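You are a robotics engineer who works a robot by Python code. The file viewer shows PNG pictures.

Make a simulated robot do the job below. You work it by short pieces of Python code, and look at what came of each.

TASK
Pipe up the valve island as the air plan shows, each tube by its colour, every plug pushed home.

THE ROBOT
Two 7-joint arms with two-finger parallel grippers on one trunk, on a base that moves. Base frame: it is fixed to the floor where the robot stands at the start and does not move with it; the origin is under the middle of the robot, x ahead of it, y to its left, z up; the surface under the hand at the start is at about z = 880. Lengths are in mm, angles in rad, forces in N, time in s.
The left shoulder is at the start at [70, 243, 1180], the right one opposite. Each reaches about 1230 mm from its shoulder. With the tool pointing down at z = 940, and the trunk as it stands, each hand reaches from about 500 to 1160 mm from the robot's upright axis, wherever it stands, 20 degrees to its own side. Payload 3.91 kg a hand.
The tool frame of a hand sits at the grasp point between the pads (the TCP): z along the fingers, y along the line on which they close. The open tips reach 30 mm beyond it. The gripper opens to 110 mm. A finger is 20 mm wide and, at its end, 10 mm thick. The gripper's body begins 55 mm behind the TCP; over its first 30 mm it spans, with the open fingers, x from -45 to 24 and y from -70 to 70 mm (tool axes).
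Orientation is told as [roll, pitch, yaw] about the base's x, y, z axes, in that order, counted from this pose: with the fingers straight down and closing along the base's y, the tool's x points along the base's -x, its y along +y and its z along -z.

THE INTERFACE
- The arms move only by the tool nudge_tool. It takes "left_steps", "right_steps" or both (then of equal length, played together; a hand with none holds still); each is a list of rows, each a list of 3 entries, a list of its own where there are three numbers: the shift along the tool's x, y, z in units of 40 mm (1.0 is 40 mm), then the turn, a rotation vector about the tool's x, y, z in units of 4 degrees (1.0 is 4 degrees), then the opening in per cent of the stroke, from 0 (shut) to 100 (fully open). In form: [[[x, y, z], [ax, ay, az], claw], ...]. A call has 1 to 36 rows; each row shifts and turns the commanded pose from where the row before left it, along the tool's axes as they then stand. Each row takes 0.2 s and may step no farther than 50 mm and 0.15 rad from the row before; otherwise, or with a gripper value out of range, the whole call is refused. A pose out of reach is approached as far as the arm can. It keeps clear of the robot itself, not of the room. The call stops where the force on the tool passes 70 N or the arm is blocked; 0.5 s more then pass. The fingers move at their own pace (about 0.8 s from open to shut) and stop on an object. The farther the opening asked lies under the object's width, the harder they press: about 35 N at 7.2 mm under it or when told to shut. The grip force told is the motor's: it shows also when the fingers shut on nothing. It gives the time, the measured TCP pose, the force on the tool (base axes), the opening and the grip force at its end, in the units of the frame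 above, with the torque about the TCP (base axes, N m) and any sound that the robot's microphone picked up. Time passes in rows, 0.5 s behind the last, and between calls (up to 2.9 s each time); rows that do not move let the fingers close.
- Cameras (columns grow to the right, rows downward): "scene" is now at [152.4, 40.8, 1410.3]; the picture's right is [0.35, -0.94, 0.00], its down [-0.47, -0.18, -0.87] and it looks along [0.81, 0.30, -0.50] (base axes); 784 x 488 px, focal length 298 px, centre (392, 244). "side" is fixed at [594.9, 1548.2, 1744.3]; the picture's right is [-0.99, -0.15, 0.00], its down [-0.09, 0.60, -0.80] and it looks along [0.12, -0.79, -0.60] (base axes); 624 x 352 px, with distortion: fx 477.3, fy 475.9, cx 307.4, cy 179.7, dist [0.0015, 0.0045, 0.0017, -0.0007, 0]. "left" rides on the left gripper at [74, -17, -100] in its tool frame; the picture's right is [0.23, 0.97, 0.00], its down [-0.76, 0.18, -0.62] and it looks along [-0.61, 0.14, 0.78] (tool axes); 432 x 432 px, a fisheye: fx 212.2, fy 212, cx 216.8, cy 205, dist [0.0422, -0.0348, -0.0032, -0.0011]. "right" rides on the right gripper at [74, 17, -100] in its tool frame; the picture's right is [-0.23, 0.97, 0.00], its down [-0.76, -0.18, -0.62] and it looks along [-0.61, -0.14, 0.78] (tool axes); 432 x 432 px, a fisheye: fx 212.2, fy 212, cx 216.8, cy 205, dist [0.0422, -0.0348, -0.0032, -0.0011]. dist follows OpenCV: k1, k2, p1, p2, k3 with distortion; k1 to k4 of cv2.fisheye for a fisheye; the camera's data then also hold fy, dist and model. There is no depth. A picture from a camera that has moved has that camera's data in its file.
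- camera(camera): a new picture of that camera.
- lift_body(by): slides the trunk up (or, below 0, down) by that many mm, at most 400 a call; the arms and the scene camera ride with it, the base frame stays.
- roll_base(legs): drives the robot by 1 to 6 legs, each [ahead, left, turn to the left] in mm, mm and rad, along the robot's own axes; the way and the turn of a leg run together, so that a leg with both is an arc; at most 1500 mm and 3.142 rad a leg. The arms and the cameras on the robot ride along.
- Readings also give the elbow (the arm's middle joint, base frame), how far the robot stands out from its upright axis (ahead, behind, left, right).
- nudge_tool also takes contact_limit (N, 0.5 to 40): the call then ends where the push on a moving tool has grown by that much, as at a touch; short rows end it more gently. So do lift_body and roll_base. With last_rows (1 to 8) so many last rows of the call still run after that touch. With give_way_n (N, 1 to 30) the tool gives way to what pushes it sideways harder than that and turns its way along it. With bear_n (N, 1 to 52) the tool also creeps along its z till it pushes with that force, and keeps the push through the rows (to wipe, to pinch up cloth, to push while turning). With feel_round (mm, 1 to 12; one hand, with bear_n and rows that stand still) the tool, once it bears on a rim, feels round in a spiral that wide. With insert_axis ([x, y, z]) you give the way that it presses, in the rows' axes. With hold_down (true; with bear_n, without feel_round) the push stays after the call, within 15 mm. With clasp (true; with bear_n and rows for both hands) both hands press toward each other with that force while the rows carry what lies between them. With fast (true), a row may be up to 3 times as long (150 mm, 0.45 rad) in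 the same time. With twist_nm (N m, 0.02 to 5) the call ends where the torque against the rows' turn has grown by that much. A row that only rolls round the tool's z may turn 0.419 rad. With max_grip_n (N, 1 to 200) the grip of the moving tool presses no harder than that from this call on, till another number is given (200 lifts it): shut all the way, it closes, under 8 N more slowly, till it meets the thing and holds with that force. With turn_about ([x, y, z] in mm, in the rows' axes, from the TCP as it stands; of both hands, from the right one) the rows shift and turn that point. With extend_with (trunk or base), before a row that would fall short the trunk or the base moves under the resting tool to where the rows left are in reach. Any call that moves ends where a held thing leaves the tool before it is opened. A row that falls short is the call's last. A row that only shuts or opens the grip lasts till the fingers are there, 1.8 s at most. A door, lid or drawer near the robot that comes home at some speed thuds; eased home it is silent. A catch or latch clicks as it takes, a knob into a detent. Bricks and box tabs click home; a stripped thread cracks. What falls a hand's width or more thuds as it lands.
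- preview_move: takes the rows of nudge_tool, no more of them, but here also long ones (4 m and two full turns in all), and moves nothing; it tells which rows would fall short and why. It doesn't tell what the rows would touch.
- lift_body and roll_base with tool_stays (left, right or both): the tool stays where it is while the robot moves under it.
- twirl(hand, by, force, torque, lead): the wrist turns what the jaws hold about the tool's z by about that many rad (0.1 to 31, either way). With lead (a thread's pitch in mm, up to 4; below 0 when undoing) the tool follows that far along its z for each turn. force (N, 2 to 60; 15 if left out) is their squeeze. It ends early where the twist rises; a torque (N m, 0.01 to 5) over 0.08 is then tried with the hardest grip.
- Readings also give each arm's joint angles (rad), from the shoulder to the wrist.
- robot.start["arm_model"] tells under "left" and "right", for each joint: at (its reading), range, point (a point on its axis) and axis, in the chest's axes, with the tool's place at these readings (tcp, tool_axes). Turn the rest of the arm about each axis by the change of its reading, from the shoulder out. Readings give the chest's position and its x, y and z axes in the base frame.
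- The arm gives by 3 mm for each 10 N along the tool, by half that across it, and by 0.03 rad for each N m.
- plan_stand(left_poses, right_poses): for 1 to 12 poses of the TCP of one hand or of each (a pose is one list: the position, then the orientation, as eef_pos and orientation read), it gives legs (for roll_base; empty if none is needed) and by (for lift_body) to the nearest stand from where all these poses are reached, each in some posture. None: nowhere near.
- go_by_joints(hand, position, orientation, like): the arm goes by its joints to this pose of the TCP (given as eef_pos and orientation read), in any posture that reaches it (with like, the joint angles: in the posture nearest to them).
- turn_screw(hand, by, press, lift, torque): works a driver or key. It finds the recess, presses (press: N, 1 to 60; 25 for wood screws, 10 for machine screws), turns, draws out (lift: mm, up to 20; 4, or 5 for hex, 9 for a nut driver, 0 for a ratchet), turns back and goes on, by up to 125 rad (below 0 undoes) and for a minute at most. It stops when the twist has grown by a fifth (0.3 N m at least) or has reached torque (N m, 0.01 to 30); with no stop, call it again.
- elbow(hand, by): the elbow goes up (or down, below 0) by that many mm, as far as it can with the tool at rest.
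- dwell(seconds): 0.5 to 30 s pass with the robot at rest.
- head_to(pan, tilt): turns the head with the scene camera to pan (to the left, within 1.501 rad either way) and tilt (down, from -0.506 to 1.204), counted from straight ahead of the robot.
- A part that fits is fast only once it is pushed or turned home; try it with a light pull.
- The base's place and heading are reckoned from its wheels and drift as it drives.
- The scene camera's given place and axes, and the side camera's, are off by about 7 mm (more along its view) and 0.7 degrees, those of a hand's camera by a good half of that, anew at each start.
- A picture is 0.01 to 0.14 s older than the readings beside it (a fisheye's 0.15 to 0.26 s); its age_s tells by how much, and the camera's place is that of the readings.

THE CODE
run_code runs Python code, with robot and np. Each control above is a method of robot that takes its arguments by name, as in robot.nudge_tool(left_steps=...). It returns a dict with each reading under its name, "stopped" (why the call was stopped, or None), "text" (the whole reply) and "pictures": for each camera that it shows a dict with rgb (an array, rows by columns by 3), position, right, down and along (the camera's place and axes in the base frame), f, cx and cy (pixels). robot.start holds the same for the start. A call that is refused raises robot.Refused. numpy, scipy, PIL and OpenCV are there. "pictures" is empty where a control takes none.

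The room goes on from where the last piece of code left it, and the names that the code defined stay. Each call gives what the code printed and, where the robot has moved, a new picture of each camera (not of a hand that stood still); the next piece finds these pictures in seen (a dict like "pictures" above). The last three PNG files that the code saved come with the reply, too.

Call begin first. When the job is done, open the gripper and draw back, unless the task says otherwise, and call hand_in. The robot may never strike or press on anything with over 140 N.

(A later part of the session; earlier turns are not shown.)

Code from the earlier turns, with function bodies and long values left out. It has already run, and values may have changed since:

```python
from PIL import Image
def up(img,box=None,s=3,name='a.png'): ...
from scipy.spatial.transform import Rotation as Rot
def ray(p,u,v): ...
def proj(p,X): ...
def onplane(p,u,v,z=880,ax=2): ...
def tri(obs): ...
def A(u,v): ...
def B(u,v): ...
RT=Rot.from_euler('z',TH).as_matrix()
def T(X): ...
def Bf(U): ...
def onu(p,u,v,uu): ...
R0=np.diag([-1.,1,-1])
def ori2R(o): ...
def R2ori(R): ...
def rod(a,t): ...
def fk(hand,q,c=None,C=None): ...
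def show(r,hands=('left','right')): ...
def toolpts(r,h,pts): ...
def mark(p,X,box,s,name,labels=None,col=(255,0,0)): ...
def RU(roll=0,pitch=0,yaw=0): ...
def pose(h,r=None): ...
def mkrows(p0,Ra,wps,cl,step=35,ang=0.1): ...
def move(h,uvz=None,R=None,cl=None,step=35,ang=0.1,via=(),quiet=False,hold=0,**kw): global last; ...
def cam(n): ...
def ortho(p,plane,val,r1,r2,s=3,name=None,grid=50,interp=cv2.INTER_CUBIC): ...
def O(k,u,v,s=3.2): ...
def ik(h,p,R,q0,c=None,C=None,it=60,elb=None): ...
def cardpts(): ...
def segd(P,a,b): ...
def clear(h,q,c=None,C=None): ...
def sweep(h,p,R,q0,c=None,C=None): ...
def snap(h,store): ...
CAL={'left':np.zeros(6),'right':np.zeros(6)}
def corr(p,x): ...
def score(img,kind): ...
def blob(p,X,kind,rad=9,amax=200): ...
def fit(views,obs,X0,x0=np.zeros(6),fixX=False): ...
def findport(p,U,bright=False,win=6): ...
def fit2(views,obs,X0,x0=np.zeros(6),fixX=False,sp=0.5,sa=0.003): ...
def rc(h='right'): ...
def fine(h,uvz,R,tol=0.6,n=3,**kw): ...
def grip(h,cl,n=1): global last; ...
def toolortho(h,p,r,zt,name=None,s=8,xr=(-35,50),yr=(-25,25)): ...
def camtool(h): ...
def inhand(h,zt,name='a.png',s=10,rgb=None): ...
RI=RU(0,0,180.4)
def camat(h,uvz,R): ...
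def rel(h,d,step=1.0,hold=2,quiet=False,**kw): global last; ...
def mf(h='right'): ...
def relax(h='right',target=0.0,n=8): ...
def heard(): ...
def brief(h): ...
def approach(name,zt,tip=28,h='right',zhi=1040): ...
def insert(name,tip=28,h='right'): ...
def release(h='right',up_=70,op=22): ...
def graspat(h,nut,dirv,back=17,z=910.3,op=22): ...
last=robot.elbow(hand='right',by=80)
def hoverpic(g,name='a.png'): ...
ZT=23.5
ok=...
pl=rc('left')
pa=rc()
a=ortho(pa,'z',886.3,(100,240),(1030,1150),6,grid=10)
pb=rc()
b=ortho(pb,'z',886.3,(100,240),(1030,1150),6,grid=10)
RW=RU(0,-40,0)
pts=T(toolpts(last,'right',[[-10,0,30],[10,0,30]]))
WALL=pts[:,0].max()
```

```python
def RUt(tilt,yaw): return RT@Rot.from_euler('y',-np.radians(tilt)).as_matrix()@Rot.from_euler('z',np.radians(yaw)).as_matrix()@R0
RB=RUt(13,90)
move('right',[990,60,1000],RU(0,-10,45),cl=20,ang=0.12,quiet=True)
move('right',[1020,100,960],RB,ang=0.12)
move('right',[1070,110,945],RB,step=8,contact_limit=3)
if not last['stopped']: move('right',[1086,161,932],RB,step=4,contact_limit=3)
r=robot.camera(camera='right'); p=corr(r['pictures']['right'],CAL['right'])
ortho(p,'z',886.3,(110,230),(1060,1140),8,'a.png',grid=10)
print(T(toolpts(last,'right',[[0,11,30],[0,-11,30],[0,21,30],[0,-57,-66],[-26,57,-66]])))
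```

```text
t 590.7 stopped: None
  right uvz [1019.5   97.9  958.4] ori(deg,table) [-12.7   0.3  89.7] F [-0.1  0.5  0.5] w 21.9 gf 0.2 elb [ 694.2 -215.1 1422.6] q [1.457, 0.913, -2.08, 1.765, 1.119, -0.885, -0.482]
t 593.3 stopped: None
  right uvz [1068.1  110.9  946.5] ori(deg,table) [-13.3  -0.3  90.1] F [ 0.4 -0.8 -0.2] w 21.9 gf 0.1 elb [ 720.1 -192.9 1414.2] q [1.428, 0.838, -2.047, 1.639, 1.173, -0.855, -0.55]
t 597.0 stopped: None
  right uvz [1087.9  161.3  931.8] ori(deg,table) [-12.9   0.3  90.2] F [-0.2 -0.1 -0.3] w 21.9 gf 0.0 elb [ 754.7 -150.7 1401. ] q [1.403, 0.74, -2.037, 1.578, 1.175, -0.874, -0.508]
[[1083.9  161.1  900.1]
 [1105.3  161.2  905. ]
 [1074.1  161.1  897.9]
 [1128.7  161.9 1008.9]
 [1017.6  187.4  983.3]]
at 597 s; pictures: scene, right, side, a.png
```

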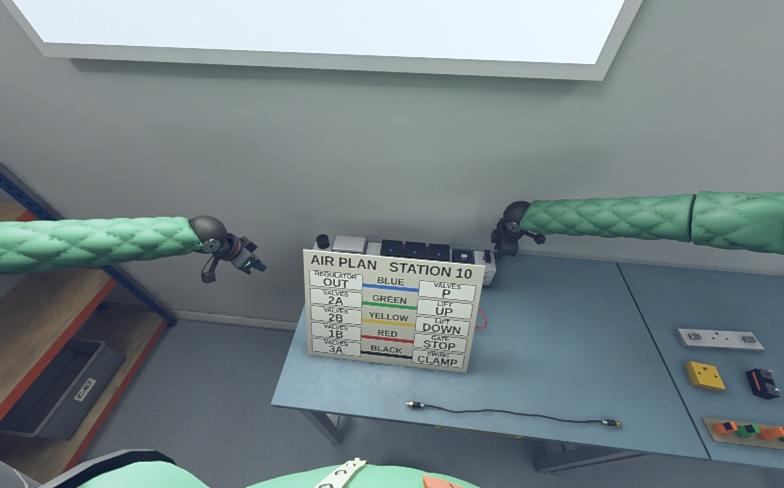

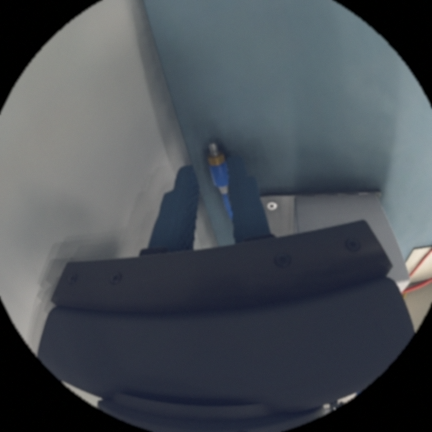

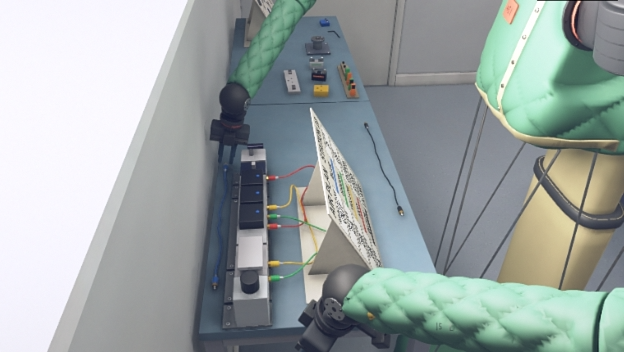

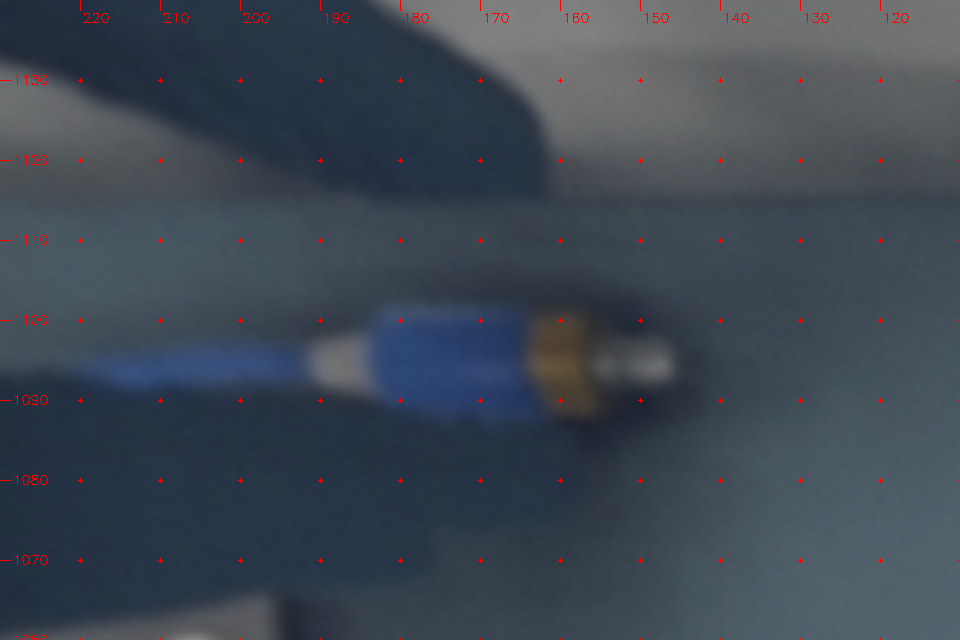

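```python
move('right',[1088.5,164,911],RB,step=1.5,contact_limit=3)
print(T(toolpts(last,'right',[[0,11,30],[0,-11,30],[0,21,30]])))
grip('right',0,2)
im1=inhand('right',27)
rel('right',[-2,-25,8],step=3,contact_limit=5)
im2=inhand('right',27); Image.fromarray(np.vstack([im1,im2])).save('a.png')
```

```text
t 600.3 stopped: stopped in row 14 (right hand): the force on the tool changed by as much as was asked; the commanded pose now lies on the row's line, as far along as the tool got
  right uvz [1088.1  162.5  913.1] ori(deg,table) [-12.9   0.1  89.8] F [-1.5 -0.7  1.1] w 22.3 gf 0.3 elb [ 760.6 -143.8 1390.2] q [1.382, 0.724, -2.042, 1.55, 1.169, -0.848, -0.499]
[[1084.1  162.5  881.4]
 [1105.5  162.4  886.3]
 [1074.3  162.5  879.2]]
t 601.1 stopped: None
  right uvz [1087.7  162.9  913.6] ori(deg,table) [-12.8   0.1  89.8] F [ 0.1  0.1 -0.1] w 11.8 gf 34.5 elb [ 760.6 -143.8 1390.2] q [1.384, 0.724, -2.042, 1.552, 1.169, -0.852, -0.497]
  uvz [1085.9  137.3  922.8] F [ 0.2 -0.1  0.2] w 11.8
at 604 s; pictures: scene, right, side, a.png
```

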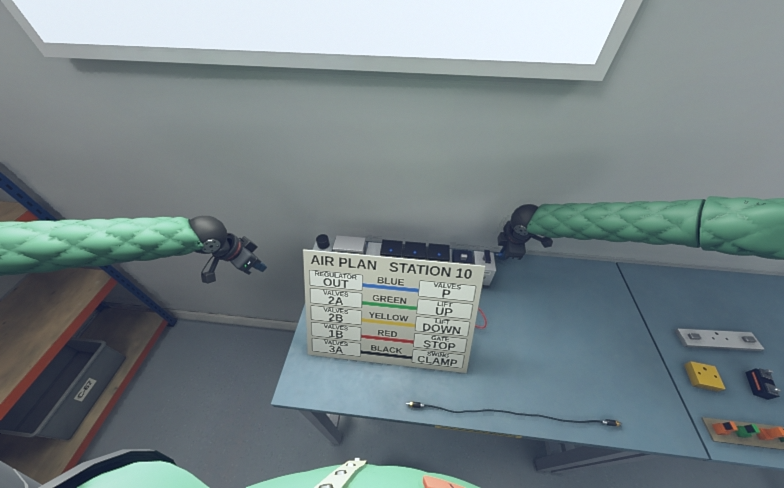

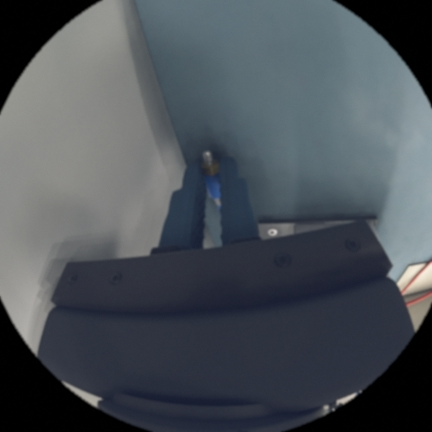

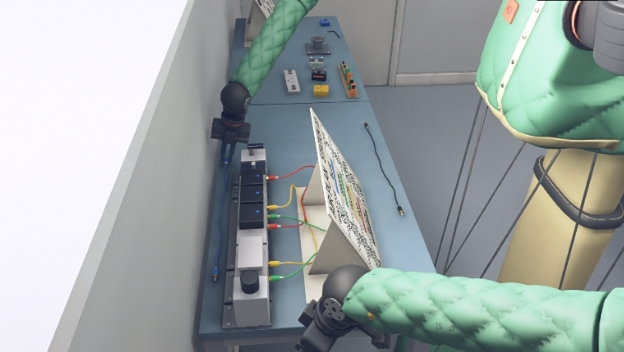

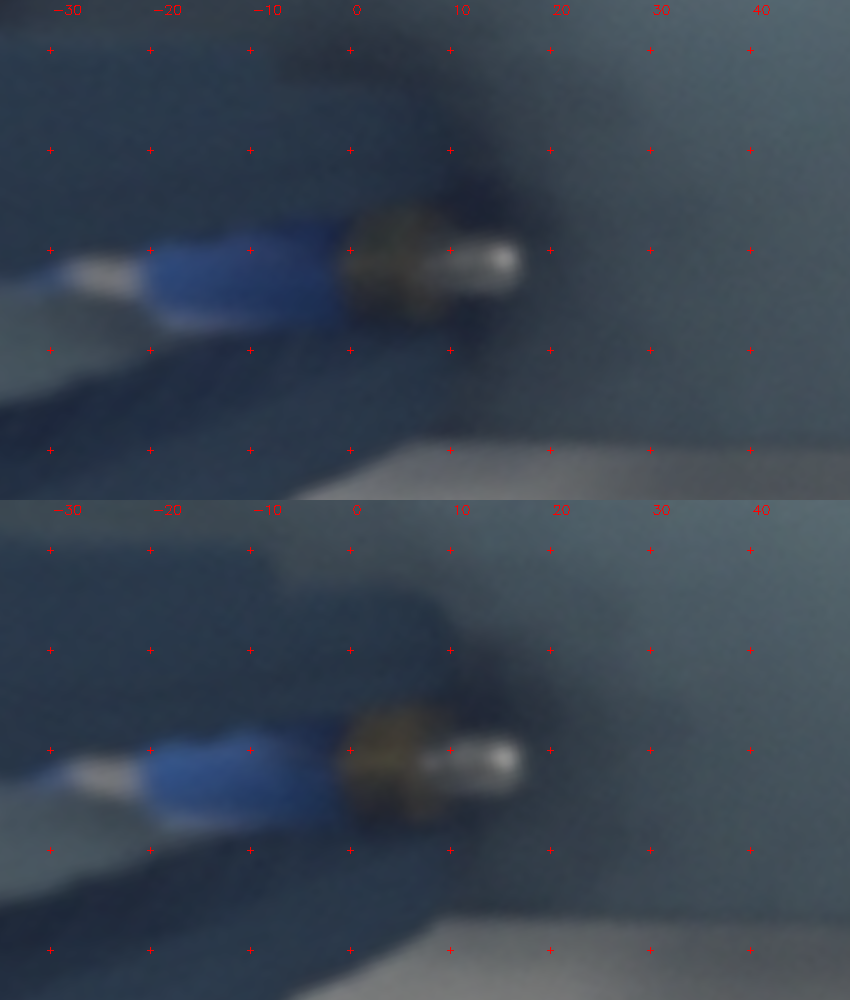

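```python
move('right',[1070,40,935],RB,step=8,contact_limit=5)
if not last['stopped']:
    move('right',[1025,-160,930],RU(0,0,85),step=12)
    move('right',[1025,-160,911],RU(0,0,85),step=2,contact_limit=3)
    grip('right',22,3)
    move('right',[1025,-150,955],RU(0,0,85),cl=22,step=10)
    grip('right',40,2)
    hoverpic([1025,-150])
```

```text
t 608.1 stopped: None
  right uvz [1069.3   40.2  932.7] ori(deg,table) [-13.2   0.1  89.9] F [ 0.1 -0.2 -0.6] w 11.8 gf 35.0 elb [ 693.9 -215.6 1410.9] q [1.414, 0.904, -2.056, 1.588, 1.211, -0.805, -0.665]
t 612.8 stopped: None
  right uvz [1024.8 -159.7  930.6] ori(deg,table) [ 0.2 -0.2 85.1] F [0.8 0.3 0.8] w 11.8 gf 34.5 elb [ 624.8 -269.4 1417.5] q [1.384, 1.066, -2.028, 1.398, 1.588, -0.937, -1.131]
t 615.3 stopped: stopped in row 10 (right hand): the force on the tool changed by as much as was asked; the commanded pose now lies on the row's line, as far along as the tool got
  right uvz [1027.1 -158.9  914.7] ori(deg,table) [ 0.2 -0.3 85.1] F [ 0.1 -0.1  0.7] w 11.8 gf 35.0 elb [ 629.6 -261.3 1414.3] q [1.384, 1.049, -2.056, 1.379, 1.606, -0.911, -1.138]
t 616.3 stopped: None
  right uvz [1025.2 -159.3  915.1] ori(deg,table) [-0.2 -0.1 85.1] F [0.2 0.5 0.8] w 24.2 gf 0.5 elb [ 632.6 -262.7 1412.7] q [1.384, 1.051, -2.058, 1.384, 1.595, -0.906, -1.127]
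t 617.7 stopped: None
  right uvz [1025.9 -149.4  955.6] ori(deg,table) [-0.3  0.1 85.1] F [-0.1  0.6 -0.9] w 24.2 gf 0.8 elb [ 617.3 -272.7 1430.9] q [1.431, 1.087, -2.039, 1.456, 1.567, -0.967, -1.091]
t 618.5 stopped: None
  right uvz [1026.3 -149.3  955.9] ori(deg,table) [ 0.1 -0.1 84.8] F [ 0.2 -0.6 -0.6] w 43.9 gf 0.0 elb [ 618.  -273.4 1429.7] q [1.431, 1.086, -2.037, 1.454, 1.569, -0.969, -1.086]
at 619 s; pictures: scene, right, side, a.png
```

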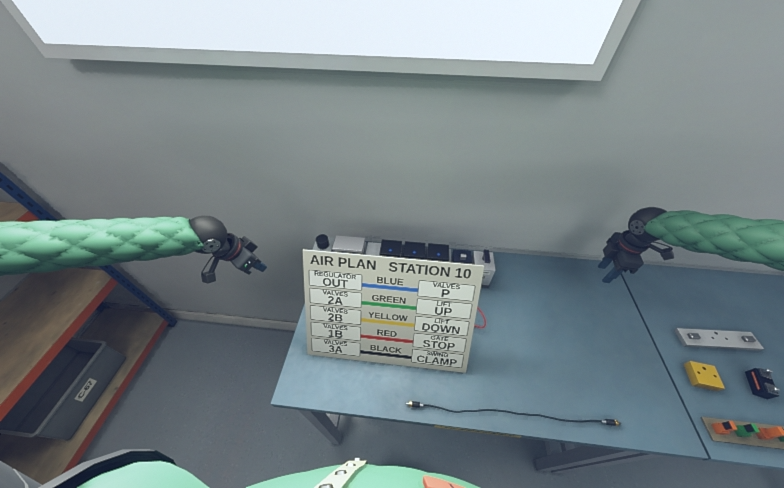

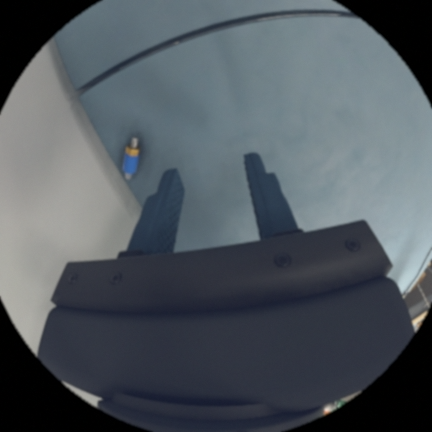

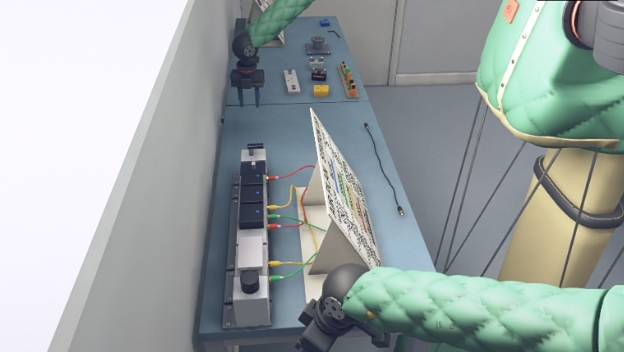

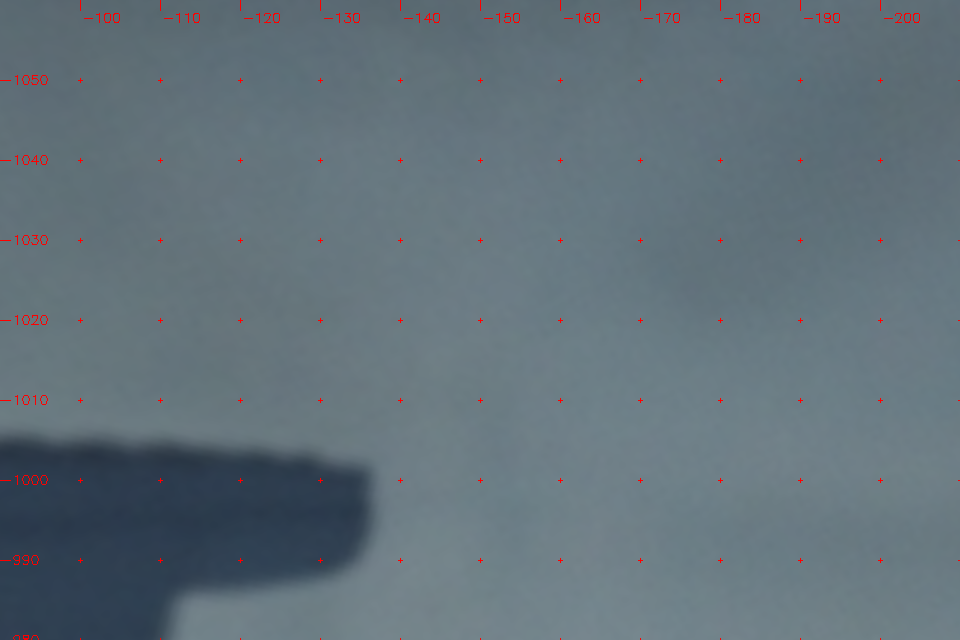

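```python
p0=corr(seen['right'],CAL['right']); r=robot.camera(camera='right'); p=corr(r['pictures']['right'],CAL['right']); print(r.get('time_s'))
a=ortho(p0,'z',886.3,(-220,-80),(1040,1150),6,grid=10); b=ortho(p,'z',886.3,(-220,-80),(1040,1150),6,grid=10)
Image.fromarray(np.hstack([a,b])).save('a.png'); up(seen['side']['rgb'],(180,80,320,340),4,'b.png'); up(seen['scene']['rgb'],(460,220,700,320),5,'c.png')
```

```text
None
at 622 s; pictures: a.png, b.png, c.png
```

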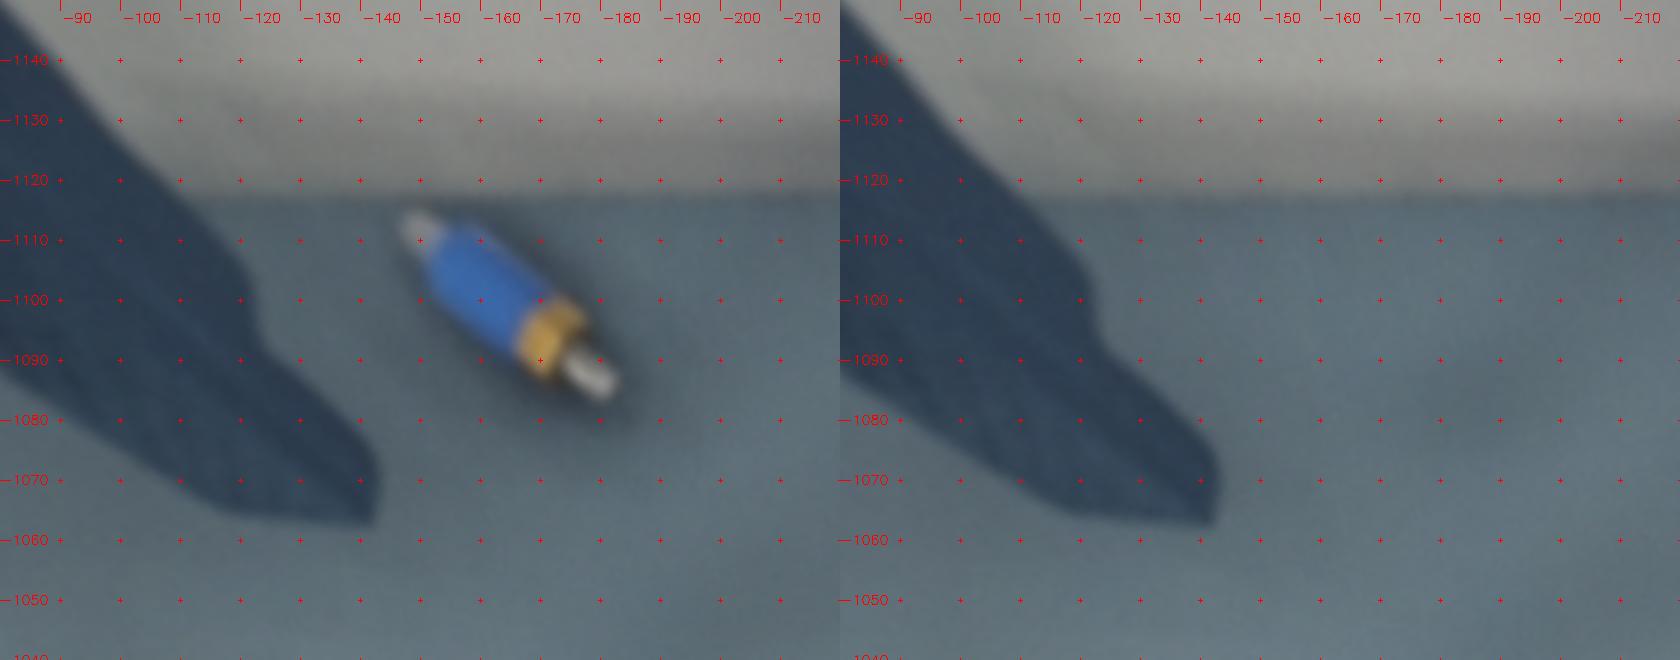

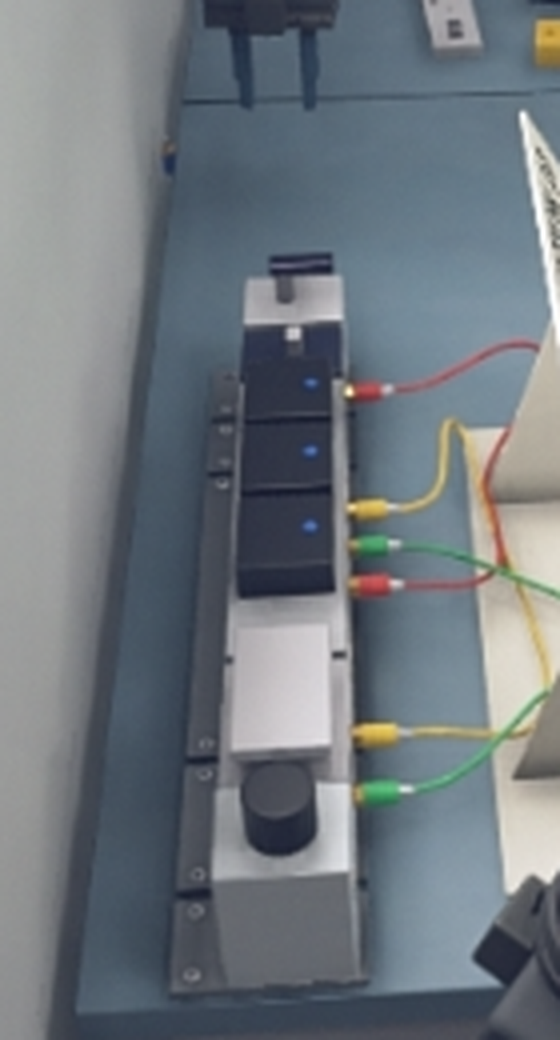

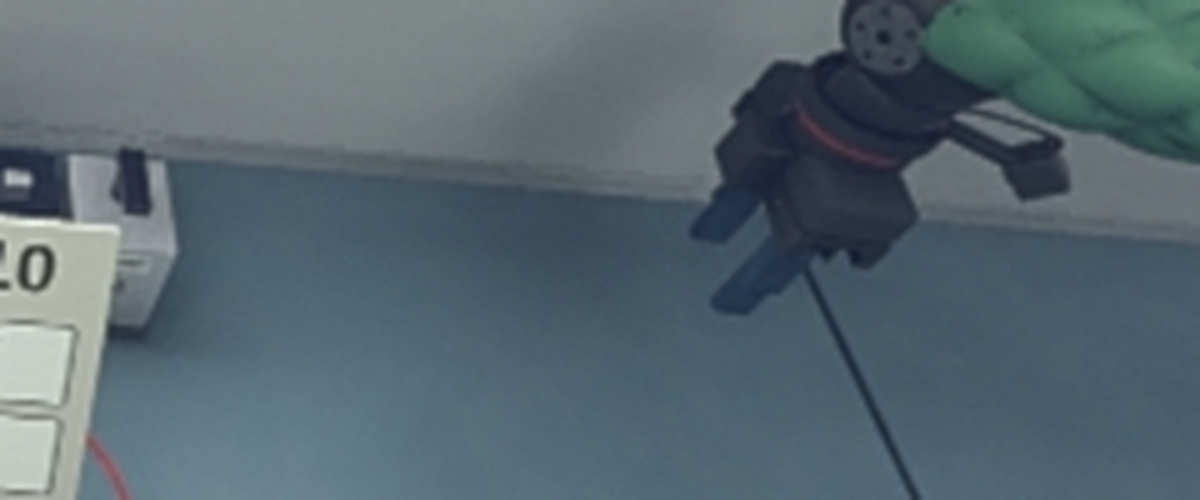

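```python
print(robot.dwell(seconds=1).get('heard'))
g=T(onplane(seen['scene'],611,422,886))+[13,8,0]; print(g)
move('right',[950,-120,1050],RU(0,0,90),quiet=True)
move('right',[700,-60,1050],RU(0,0,90),quiet=True)
move('right',[g[0]-4,g[1],955],RU(0,0,90),step=20)
hoverpic(g)
```

```text
None
[619.9 -47.5 886. ]
t 630.8 stopped: None
  right uvz [616.3 -47.6 952.9] ori(deg,table) [-0.1 -0.2 90. ] F [0.5 0.4 0.1] w 43.9 gf 0.0 elb [ 364.7 -352.7 1461.1] q [1.25, 1.573, -2.154, 2.295, 0.866, -0.934, -0.6]
at 631 s; pictures: scene, right, side, a.png
```

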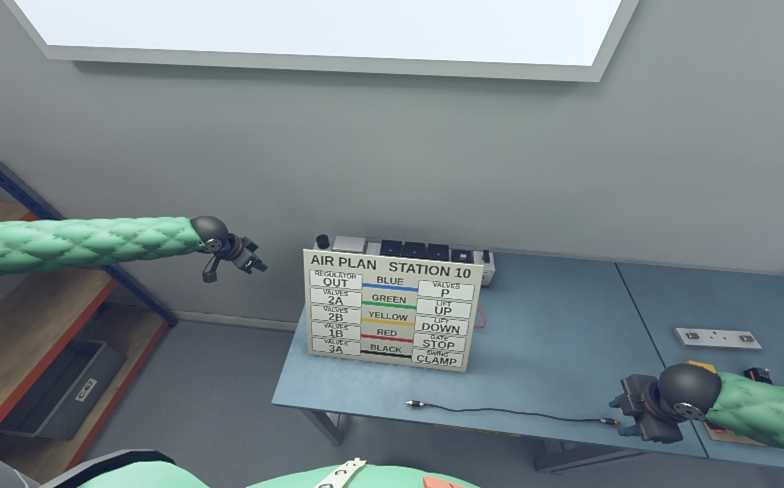

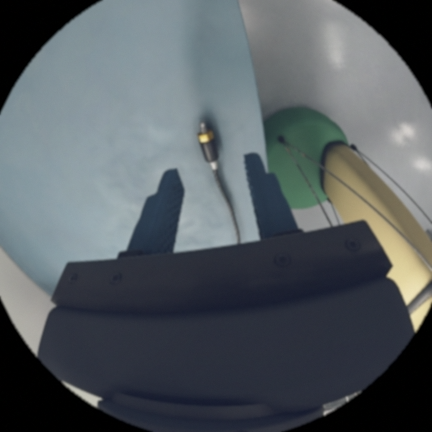

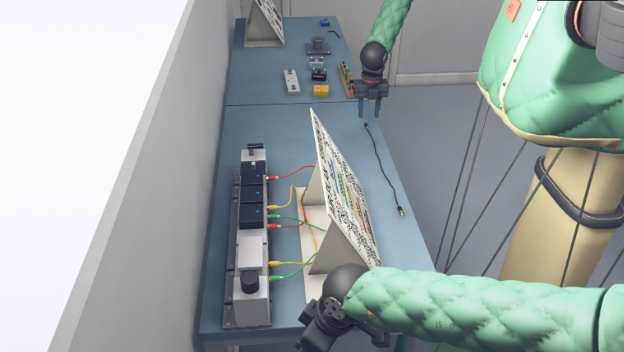

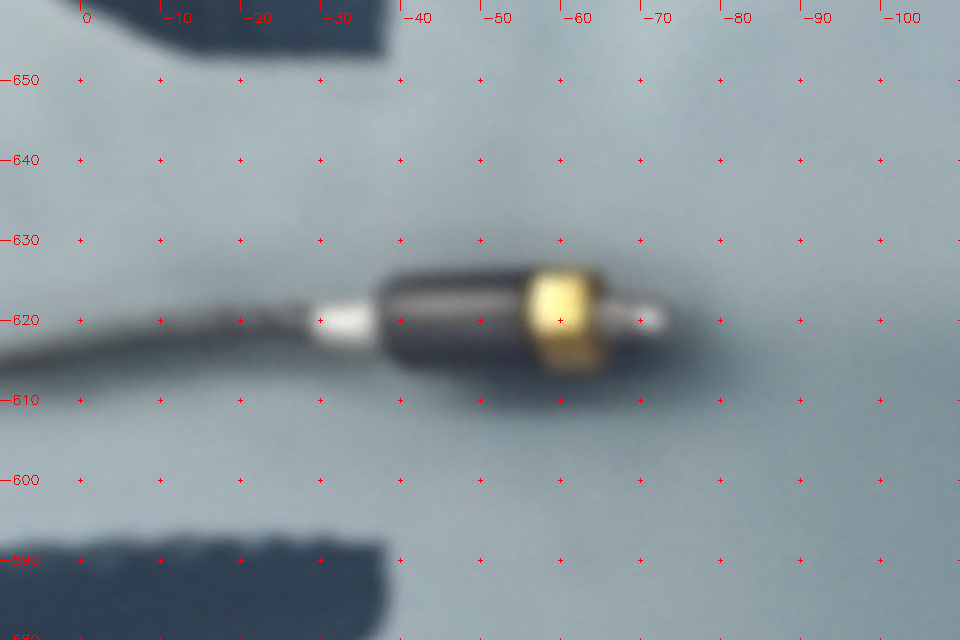

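```python
ZT=graspat('right',(620.2,-63.5),(0.01,-1),z=910.8); print(ZT)
if ZT:
    im1=inhand('right',ZT)
    move('right',[680,-100,1000],RU(0,0,90),step=15,quiet=True)
    move('right',[770,-170,1160],RU(0,0,95),step=15,quiet=True)
    move('right',[850,-150,1280],RU(0,0,100),step=10,quiet=True)
    move('right',[900,-130,1350],RU(0,0,100),step=8)
    robot.dwell(seconds=2)
    im2=inhand('right',ZT); Image.fromarray(np.vstack([im1,im2])).save('a.png')
```

```text
t 634.6 stopped: None
  right uvz [618.9 -46.1 913.8] ori(deg,table) [-0.5  0.3 90.5] F [ 0.3 -0.5  0.3] w 23.8 gf 0.1 elb [ 403.5 -348.  1441.2] q [1.19, 1.496, -2.168, 2.231, 0.796, -0.878, -0.532]
stopped high
None
at 635 s; pictures: scene, right, side
```

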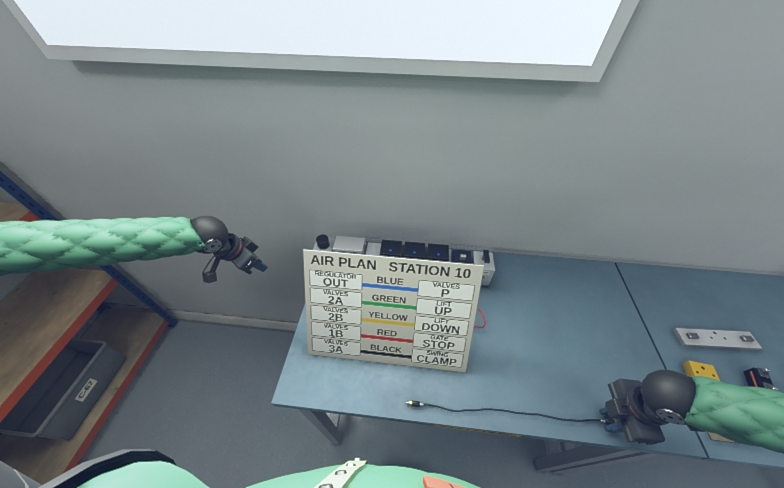

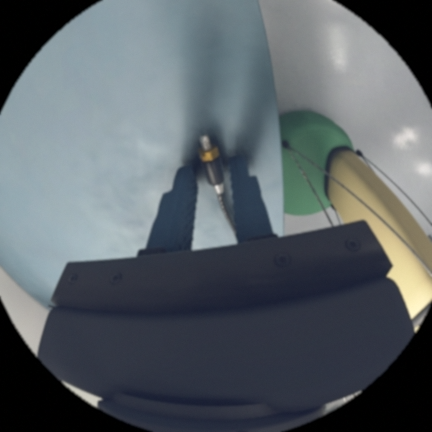

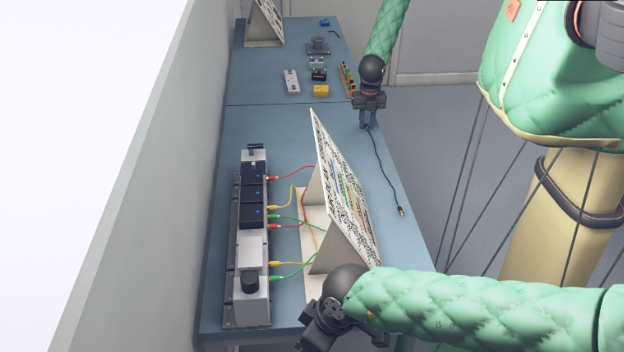

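```python
rel('right',[0.3,0,-3.2],step=1,contact_limit=3); z0=T(last['right_eef_pos'])[2]
grip('right',0,2); ZT=max(23.4,(z0+T(last['right_eef_pos'])[2])/2-886.3); print(ZT)
im1=inhand('right',ZT)
move('right',[680,-100,1000],RU(0,0,90),step=15,quiet=True)
move('right',[770,-170,1160],RU(0,0,95),step=15,quiet=True)
move('right',[850,-150,1280],RU(0,0,100),step=10,quiet=True)
move('right',[900,-130,1350],RU(0,0,100),step=8)
robot.dwell(seconds=2)
im2=inhand('right',ZT); Image.fromarray(np.vstack([im1,im2])).save('a.png')
```

```text
uvz [619.6 -46.6 911.5] F [-0.5  0.6  1.4] w 24.1 STOP 
t 637.1 stopped: None
  right uvz [619.6 -46.9 911.4] ori(deg,table) [-0.3  0.3 90.5] F [ 0.3  0.  -0.2] w 11.7 gf 35.2 elb [ 402.8 -349.7 1437.9] q [1.187, 1.491, -2.168, 2.227, 0.796, -0.874, -0.529]
25.149999999999864
t 649.6 stopped: None
  right uvz [ 898.7 -128.8 1350.6] ori(deg,table) [  0.1  -0.3 100. ] F [-0.2 -0.3 -0.5] w 11.7 gf 35.3 elb [ 438.3 -346.2 1491.5] q [1.557, 1.457, -1.447, 1.97, 1.613, -1.669, -1.22]
at 652 s; pictures: scene, right, side, a.png
```

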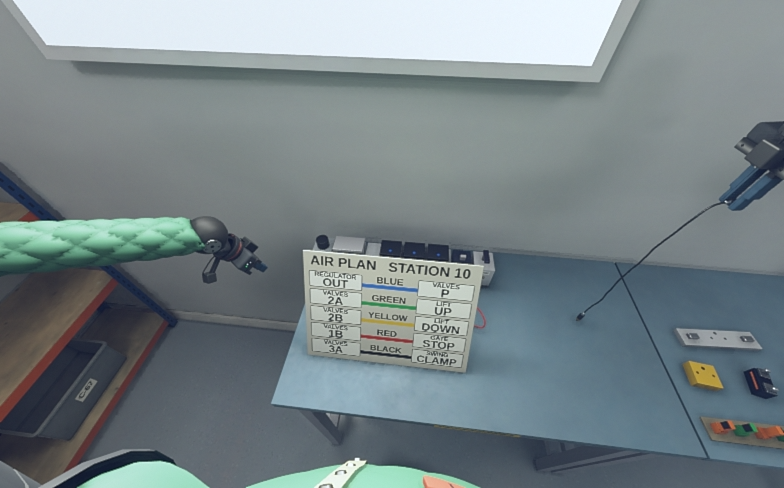

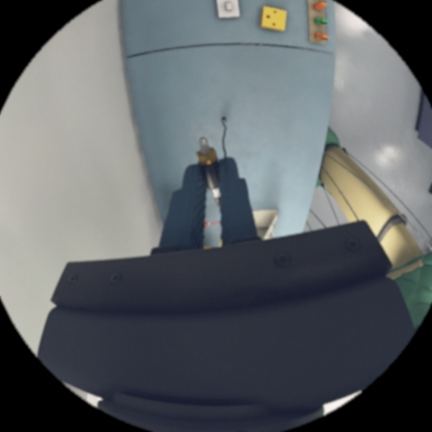

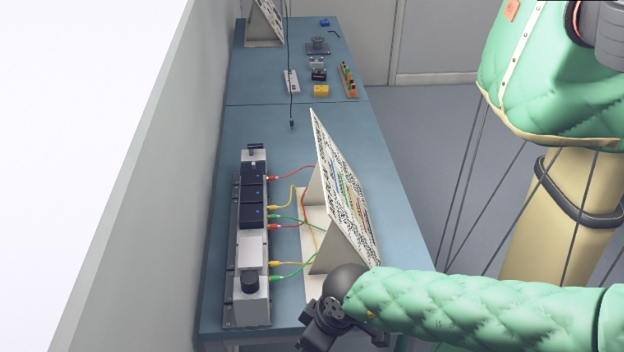

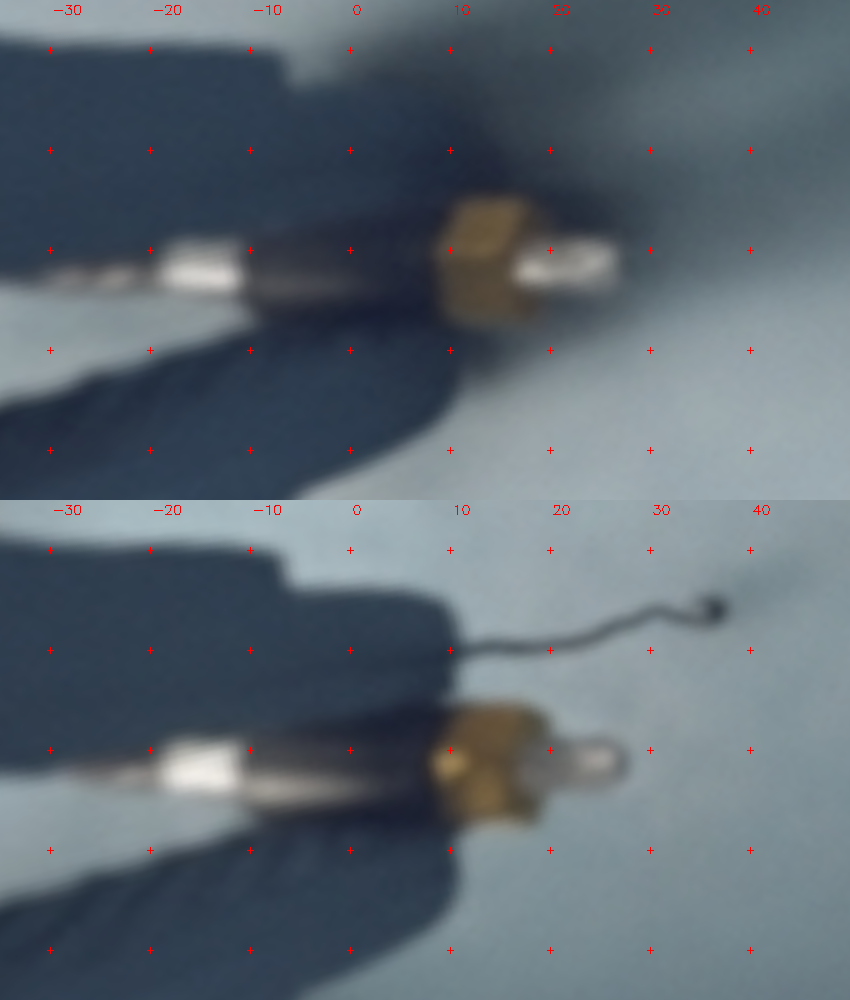

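```python
ZT=24.3
move('right',[905,50,1250],RU(0,0,140),step=18,quiet=True)
move('right',[925,230,1100],RI,step=20,quiet=True); print(clear('right',last['right_joint angles']))
last=robot.elbow(hand='right',by=80); show(last,('right',))
move('right',[928,340,1050],RI,step=22,quiet=True); print(clear('right',last['right_joint angles']))
inhand('right',ZT,'b.png')
ok=approach('3A',ZT,tip=28)
if ok: ok=insert('3A',tip=28)
if ok: release(op=20)
```

```text
(np.float64(126.2022439488774), array([ 707.2, -209.7, 1397.2]))
t 661.1 stopped: None
  right uvz [ 923.9  228.  1101.7] ori(deg,table) [  -0.1   -0.1 -179.9] F [ 0.7  0.2 -0.5] w 11.7 gf 35.3 elb [ 721.1 -196.9 1480.4] q [1.604, 0.86, -1.997, 2.046, 1.395, -1.199, -1.922]
(np.float64(79.87656994132857), array([ 805.5, -100. , 1441.5]))
clear (np.float64(73.45423359695872), array([ 824.7,  -65.1, 1429.2]))
t 668.0 stopped: None
  right uvz [929.6 382.1 952.6] ori(deg,table) [   0.2   -0.5 -179.4] F [-0.7 -0.  -0.2] w 11.7 gf 34.6 elb [ 819.3  -48.2 1385.3] q [1.407, 0.52, -2.025, 1.819, 1.271, -1.098, -1.738]
clear (np.float64(41.02521316467582), array([ 829.8,  -43.6, 1383. ]))
t 669.1 stopped: None
  right uvz [932.1 382.8 954.8] ori(deg,table) [   0.2    0.1 -179.4] F [-0.  -0.2  0.8] w 11.7 gf 34.6 elb [ 819.   -49.4 1385.3] q [1.408, 0.522, -2.023, 1.82, 1.265, -1.1, -1.737]
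  uvz [939.2 383.  952.7] F [ 0.4  2.  -2.1] w 11.7 STOP 
  uvz [938.8 383.  952.7] F [ 0.2  1.4 -1.8] w 11.7  
  uvz [939.5 383.5 952.7] F [-3.6  0.1  1.1] w 11.7  
  uvz [939.5 382.7 952.6] F [-4.8  0.1 -0.8] w 11.7  
  uvz [942.1 382.8 952.4] F [-7.6 -0.1 -0.4] w 11.7  
  uvz [941.6 382.6 953. ] F [-11.2  -1.1   2.3] w 11.7  
  uvz [941.7 382.7 953. ] F [-11.   -1.5   2.6] w 11.7  
  uvz [942.  382.6 953.1] F [-11.9  -1.    0.1] w 11.7  
  uvz [945.9 383.1 953.1] F [-8.2  2.3 -2.8] w 11.7  
  uvz [945.9 383.1 953.1] F [-8.3  2.3 -0.9] w 11.7  
  uvz [947.9 384.8 951. ] F [-9.5 -1.   2. ] w 11.7  HEARD snap
  uvz [948.1 384.8 951.1] F [-14.7  -0.8   0.9] w 11.7  
  uvz [948.2 384.7 951.1] F [-18.1   0.7   1.2] w 11.7  
snapped True depth 9.52756257267356
  uvz [947.9 384.8 950.9] F [-2.7  0.6 -3.7] w 11.7  
  uvz [947.8 384.9 950.8] F [-0.3 -1.8 -2.1] w 11.7  
  uvz [947.8 384.8 950.8] F [ 2.2 -0.5 -2.5] w 11.7  
  uvz [947.8 384.8 950.9] F [ 0.   0.3 -2.1] w 11.7  
  uvz [947.8 384.8 950.8] F [-1.3  0.6  0.6] w 11.7  
  uvz [947.8 384.8 950.8] F [-1.4  0.4  0.9] w 11.7  
  uvz [947.8 384.7 950.8] F [1.4 0.9 0.7] w 11.7  
  uvz [947.8 384.7 950.8] F [-0.   1.3 -1.6] w 11.7  
pull
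  uvz [947.7 384.9 950.7] F [ 4.5 -1.8  0. ] w 11.7  
back
  uvz [947.8 384.8 950.8] F [-0.6 -0.2  1.2] w 11.7  
t 699.8 stopped: None
  right uvz [948.1 384.7 950.5] ori(deg,table) [   0.3   -0.2 -179.4] F [ 0.5 -0.5 -0.4] w 21.5 gf 0.1 elb [ 820.3  -46.  1380.1] q [1.401, 0.513, -2.009, 1.782, 1.281, -1.103, -1.77]
t 703.0 stopped: None
  right uvz [ 945.3  383.  1022.1] ori(deg,table) [  -0.3    0.3 -179.4] F [-0.3  0.1 -0.2] w 21.5 gf 0.1 elb [ 815.2  -63.8 1420.8] q [1.475, 0.552, -1.972, 1.869, 1.332, -1.159, -1.758]
at 703 s; pictures: scene, right, side, b.png
```

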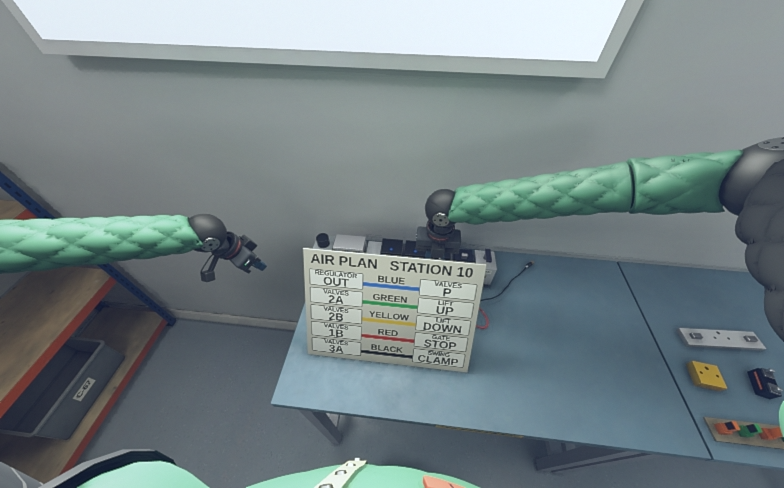

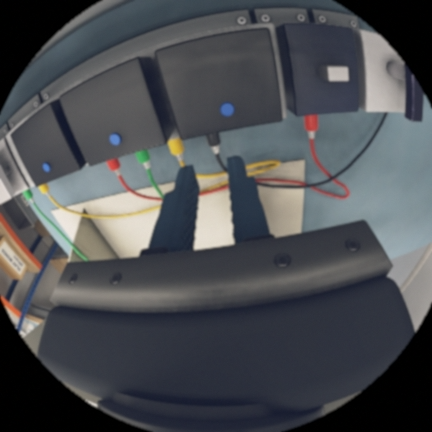

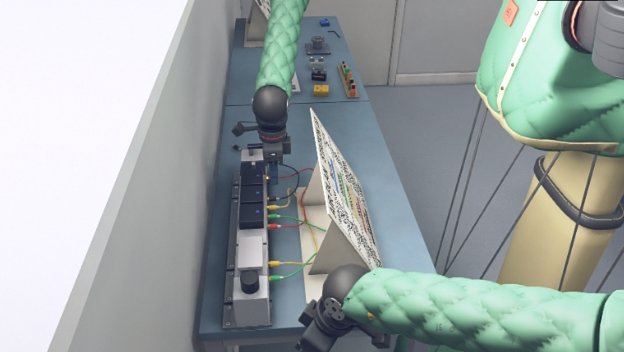

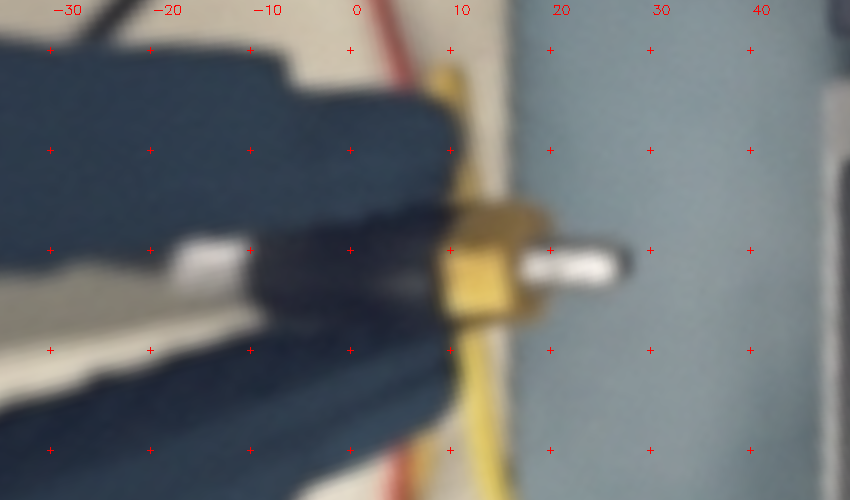

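```python
g=T(onplane(seen['scene'],528,265,886))+[8,10,0]; print(g)
move('right',[945,370,1100],RI,quiet=True)
move('right',[950,200,1100],RU(0,0,90),cl=60,ang=0.14,quiet=True)
move('right',[1020,110,1050],RU(0,0,90))
p=rc(); ortho(p,'z',886.3,(0,260),(860,1140),3.5,'a.png',grid=20)
```

```text
[1060.6   66.2  886. ]
t 708.2 stopped: None
  right uvz [1020.3  111.  1048.7] ori(deg,table) [-0.2 -0.2 89.9] F [-1.2 -0.   0.1] w 65.6 gf 0.0 elb [ 689.8 -224.6 1441.3] q [1.482, 0.934, -1.908, 1.772, 1.422, -1.175, -0.682]
at 708 s; pictures: scene, right, side, a.png
```

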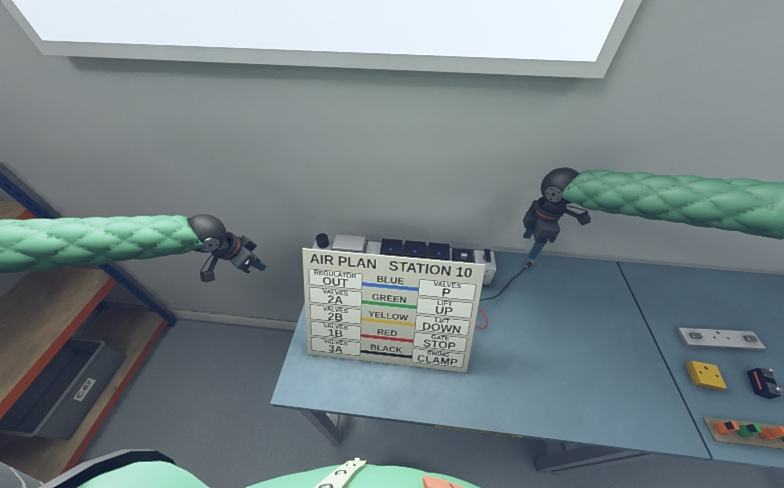

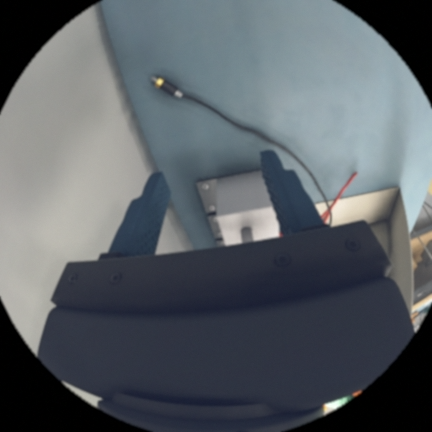

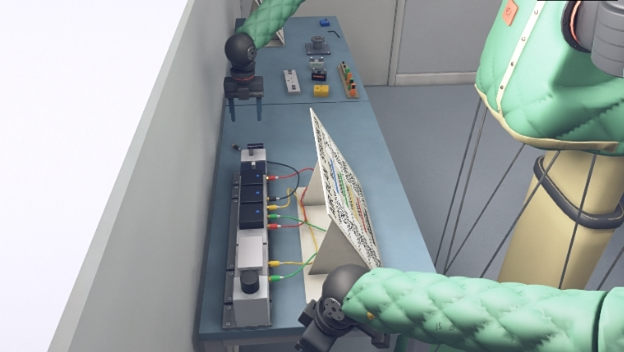

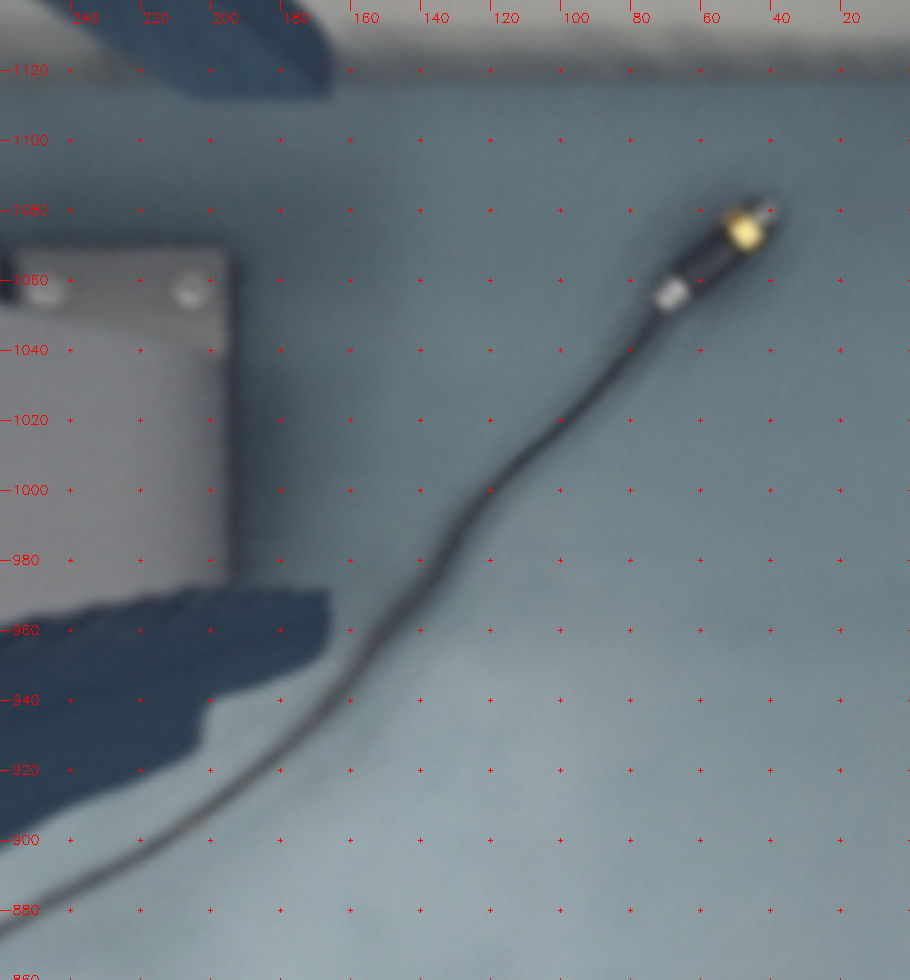

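```python
move('right',[1020,70,980],RU(0,0,125),cl=30,quiet=True,ang=0.12)
move('right',[1060,62,945],RU(0,0,125),step=5,contact_limit=3)
hoverpic([1065,58])
```

```text
t 712.4 stopped: None
  right uvz [1058.    61.8  944.2] ori(deg,table) [  0.2   0.  124.8] F [-0.6 -0.7 -0.3] w 32.9 gf 0.1 elb [ 711.2 -202.6 1397.5] q [1.4, 0.867, -1.974, 1.543, 1.454, -1.033, -1.436]
at 712 s; pictures: scene, right, side, a.png
```

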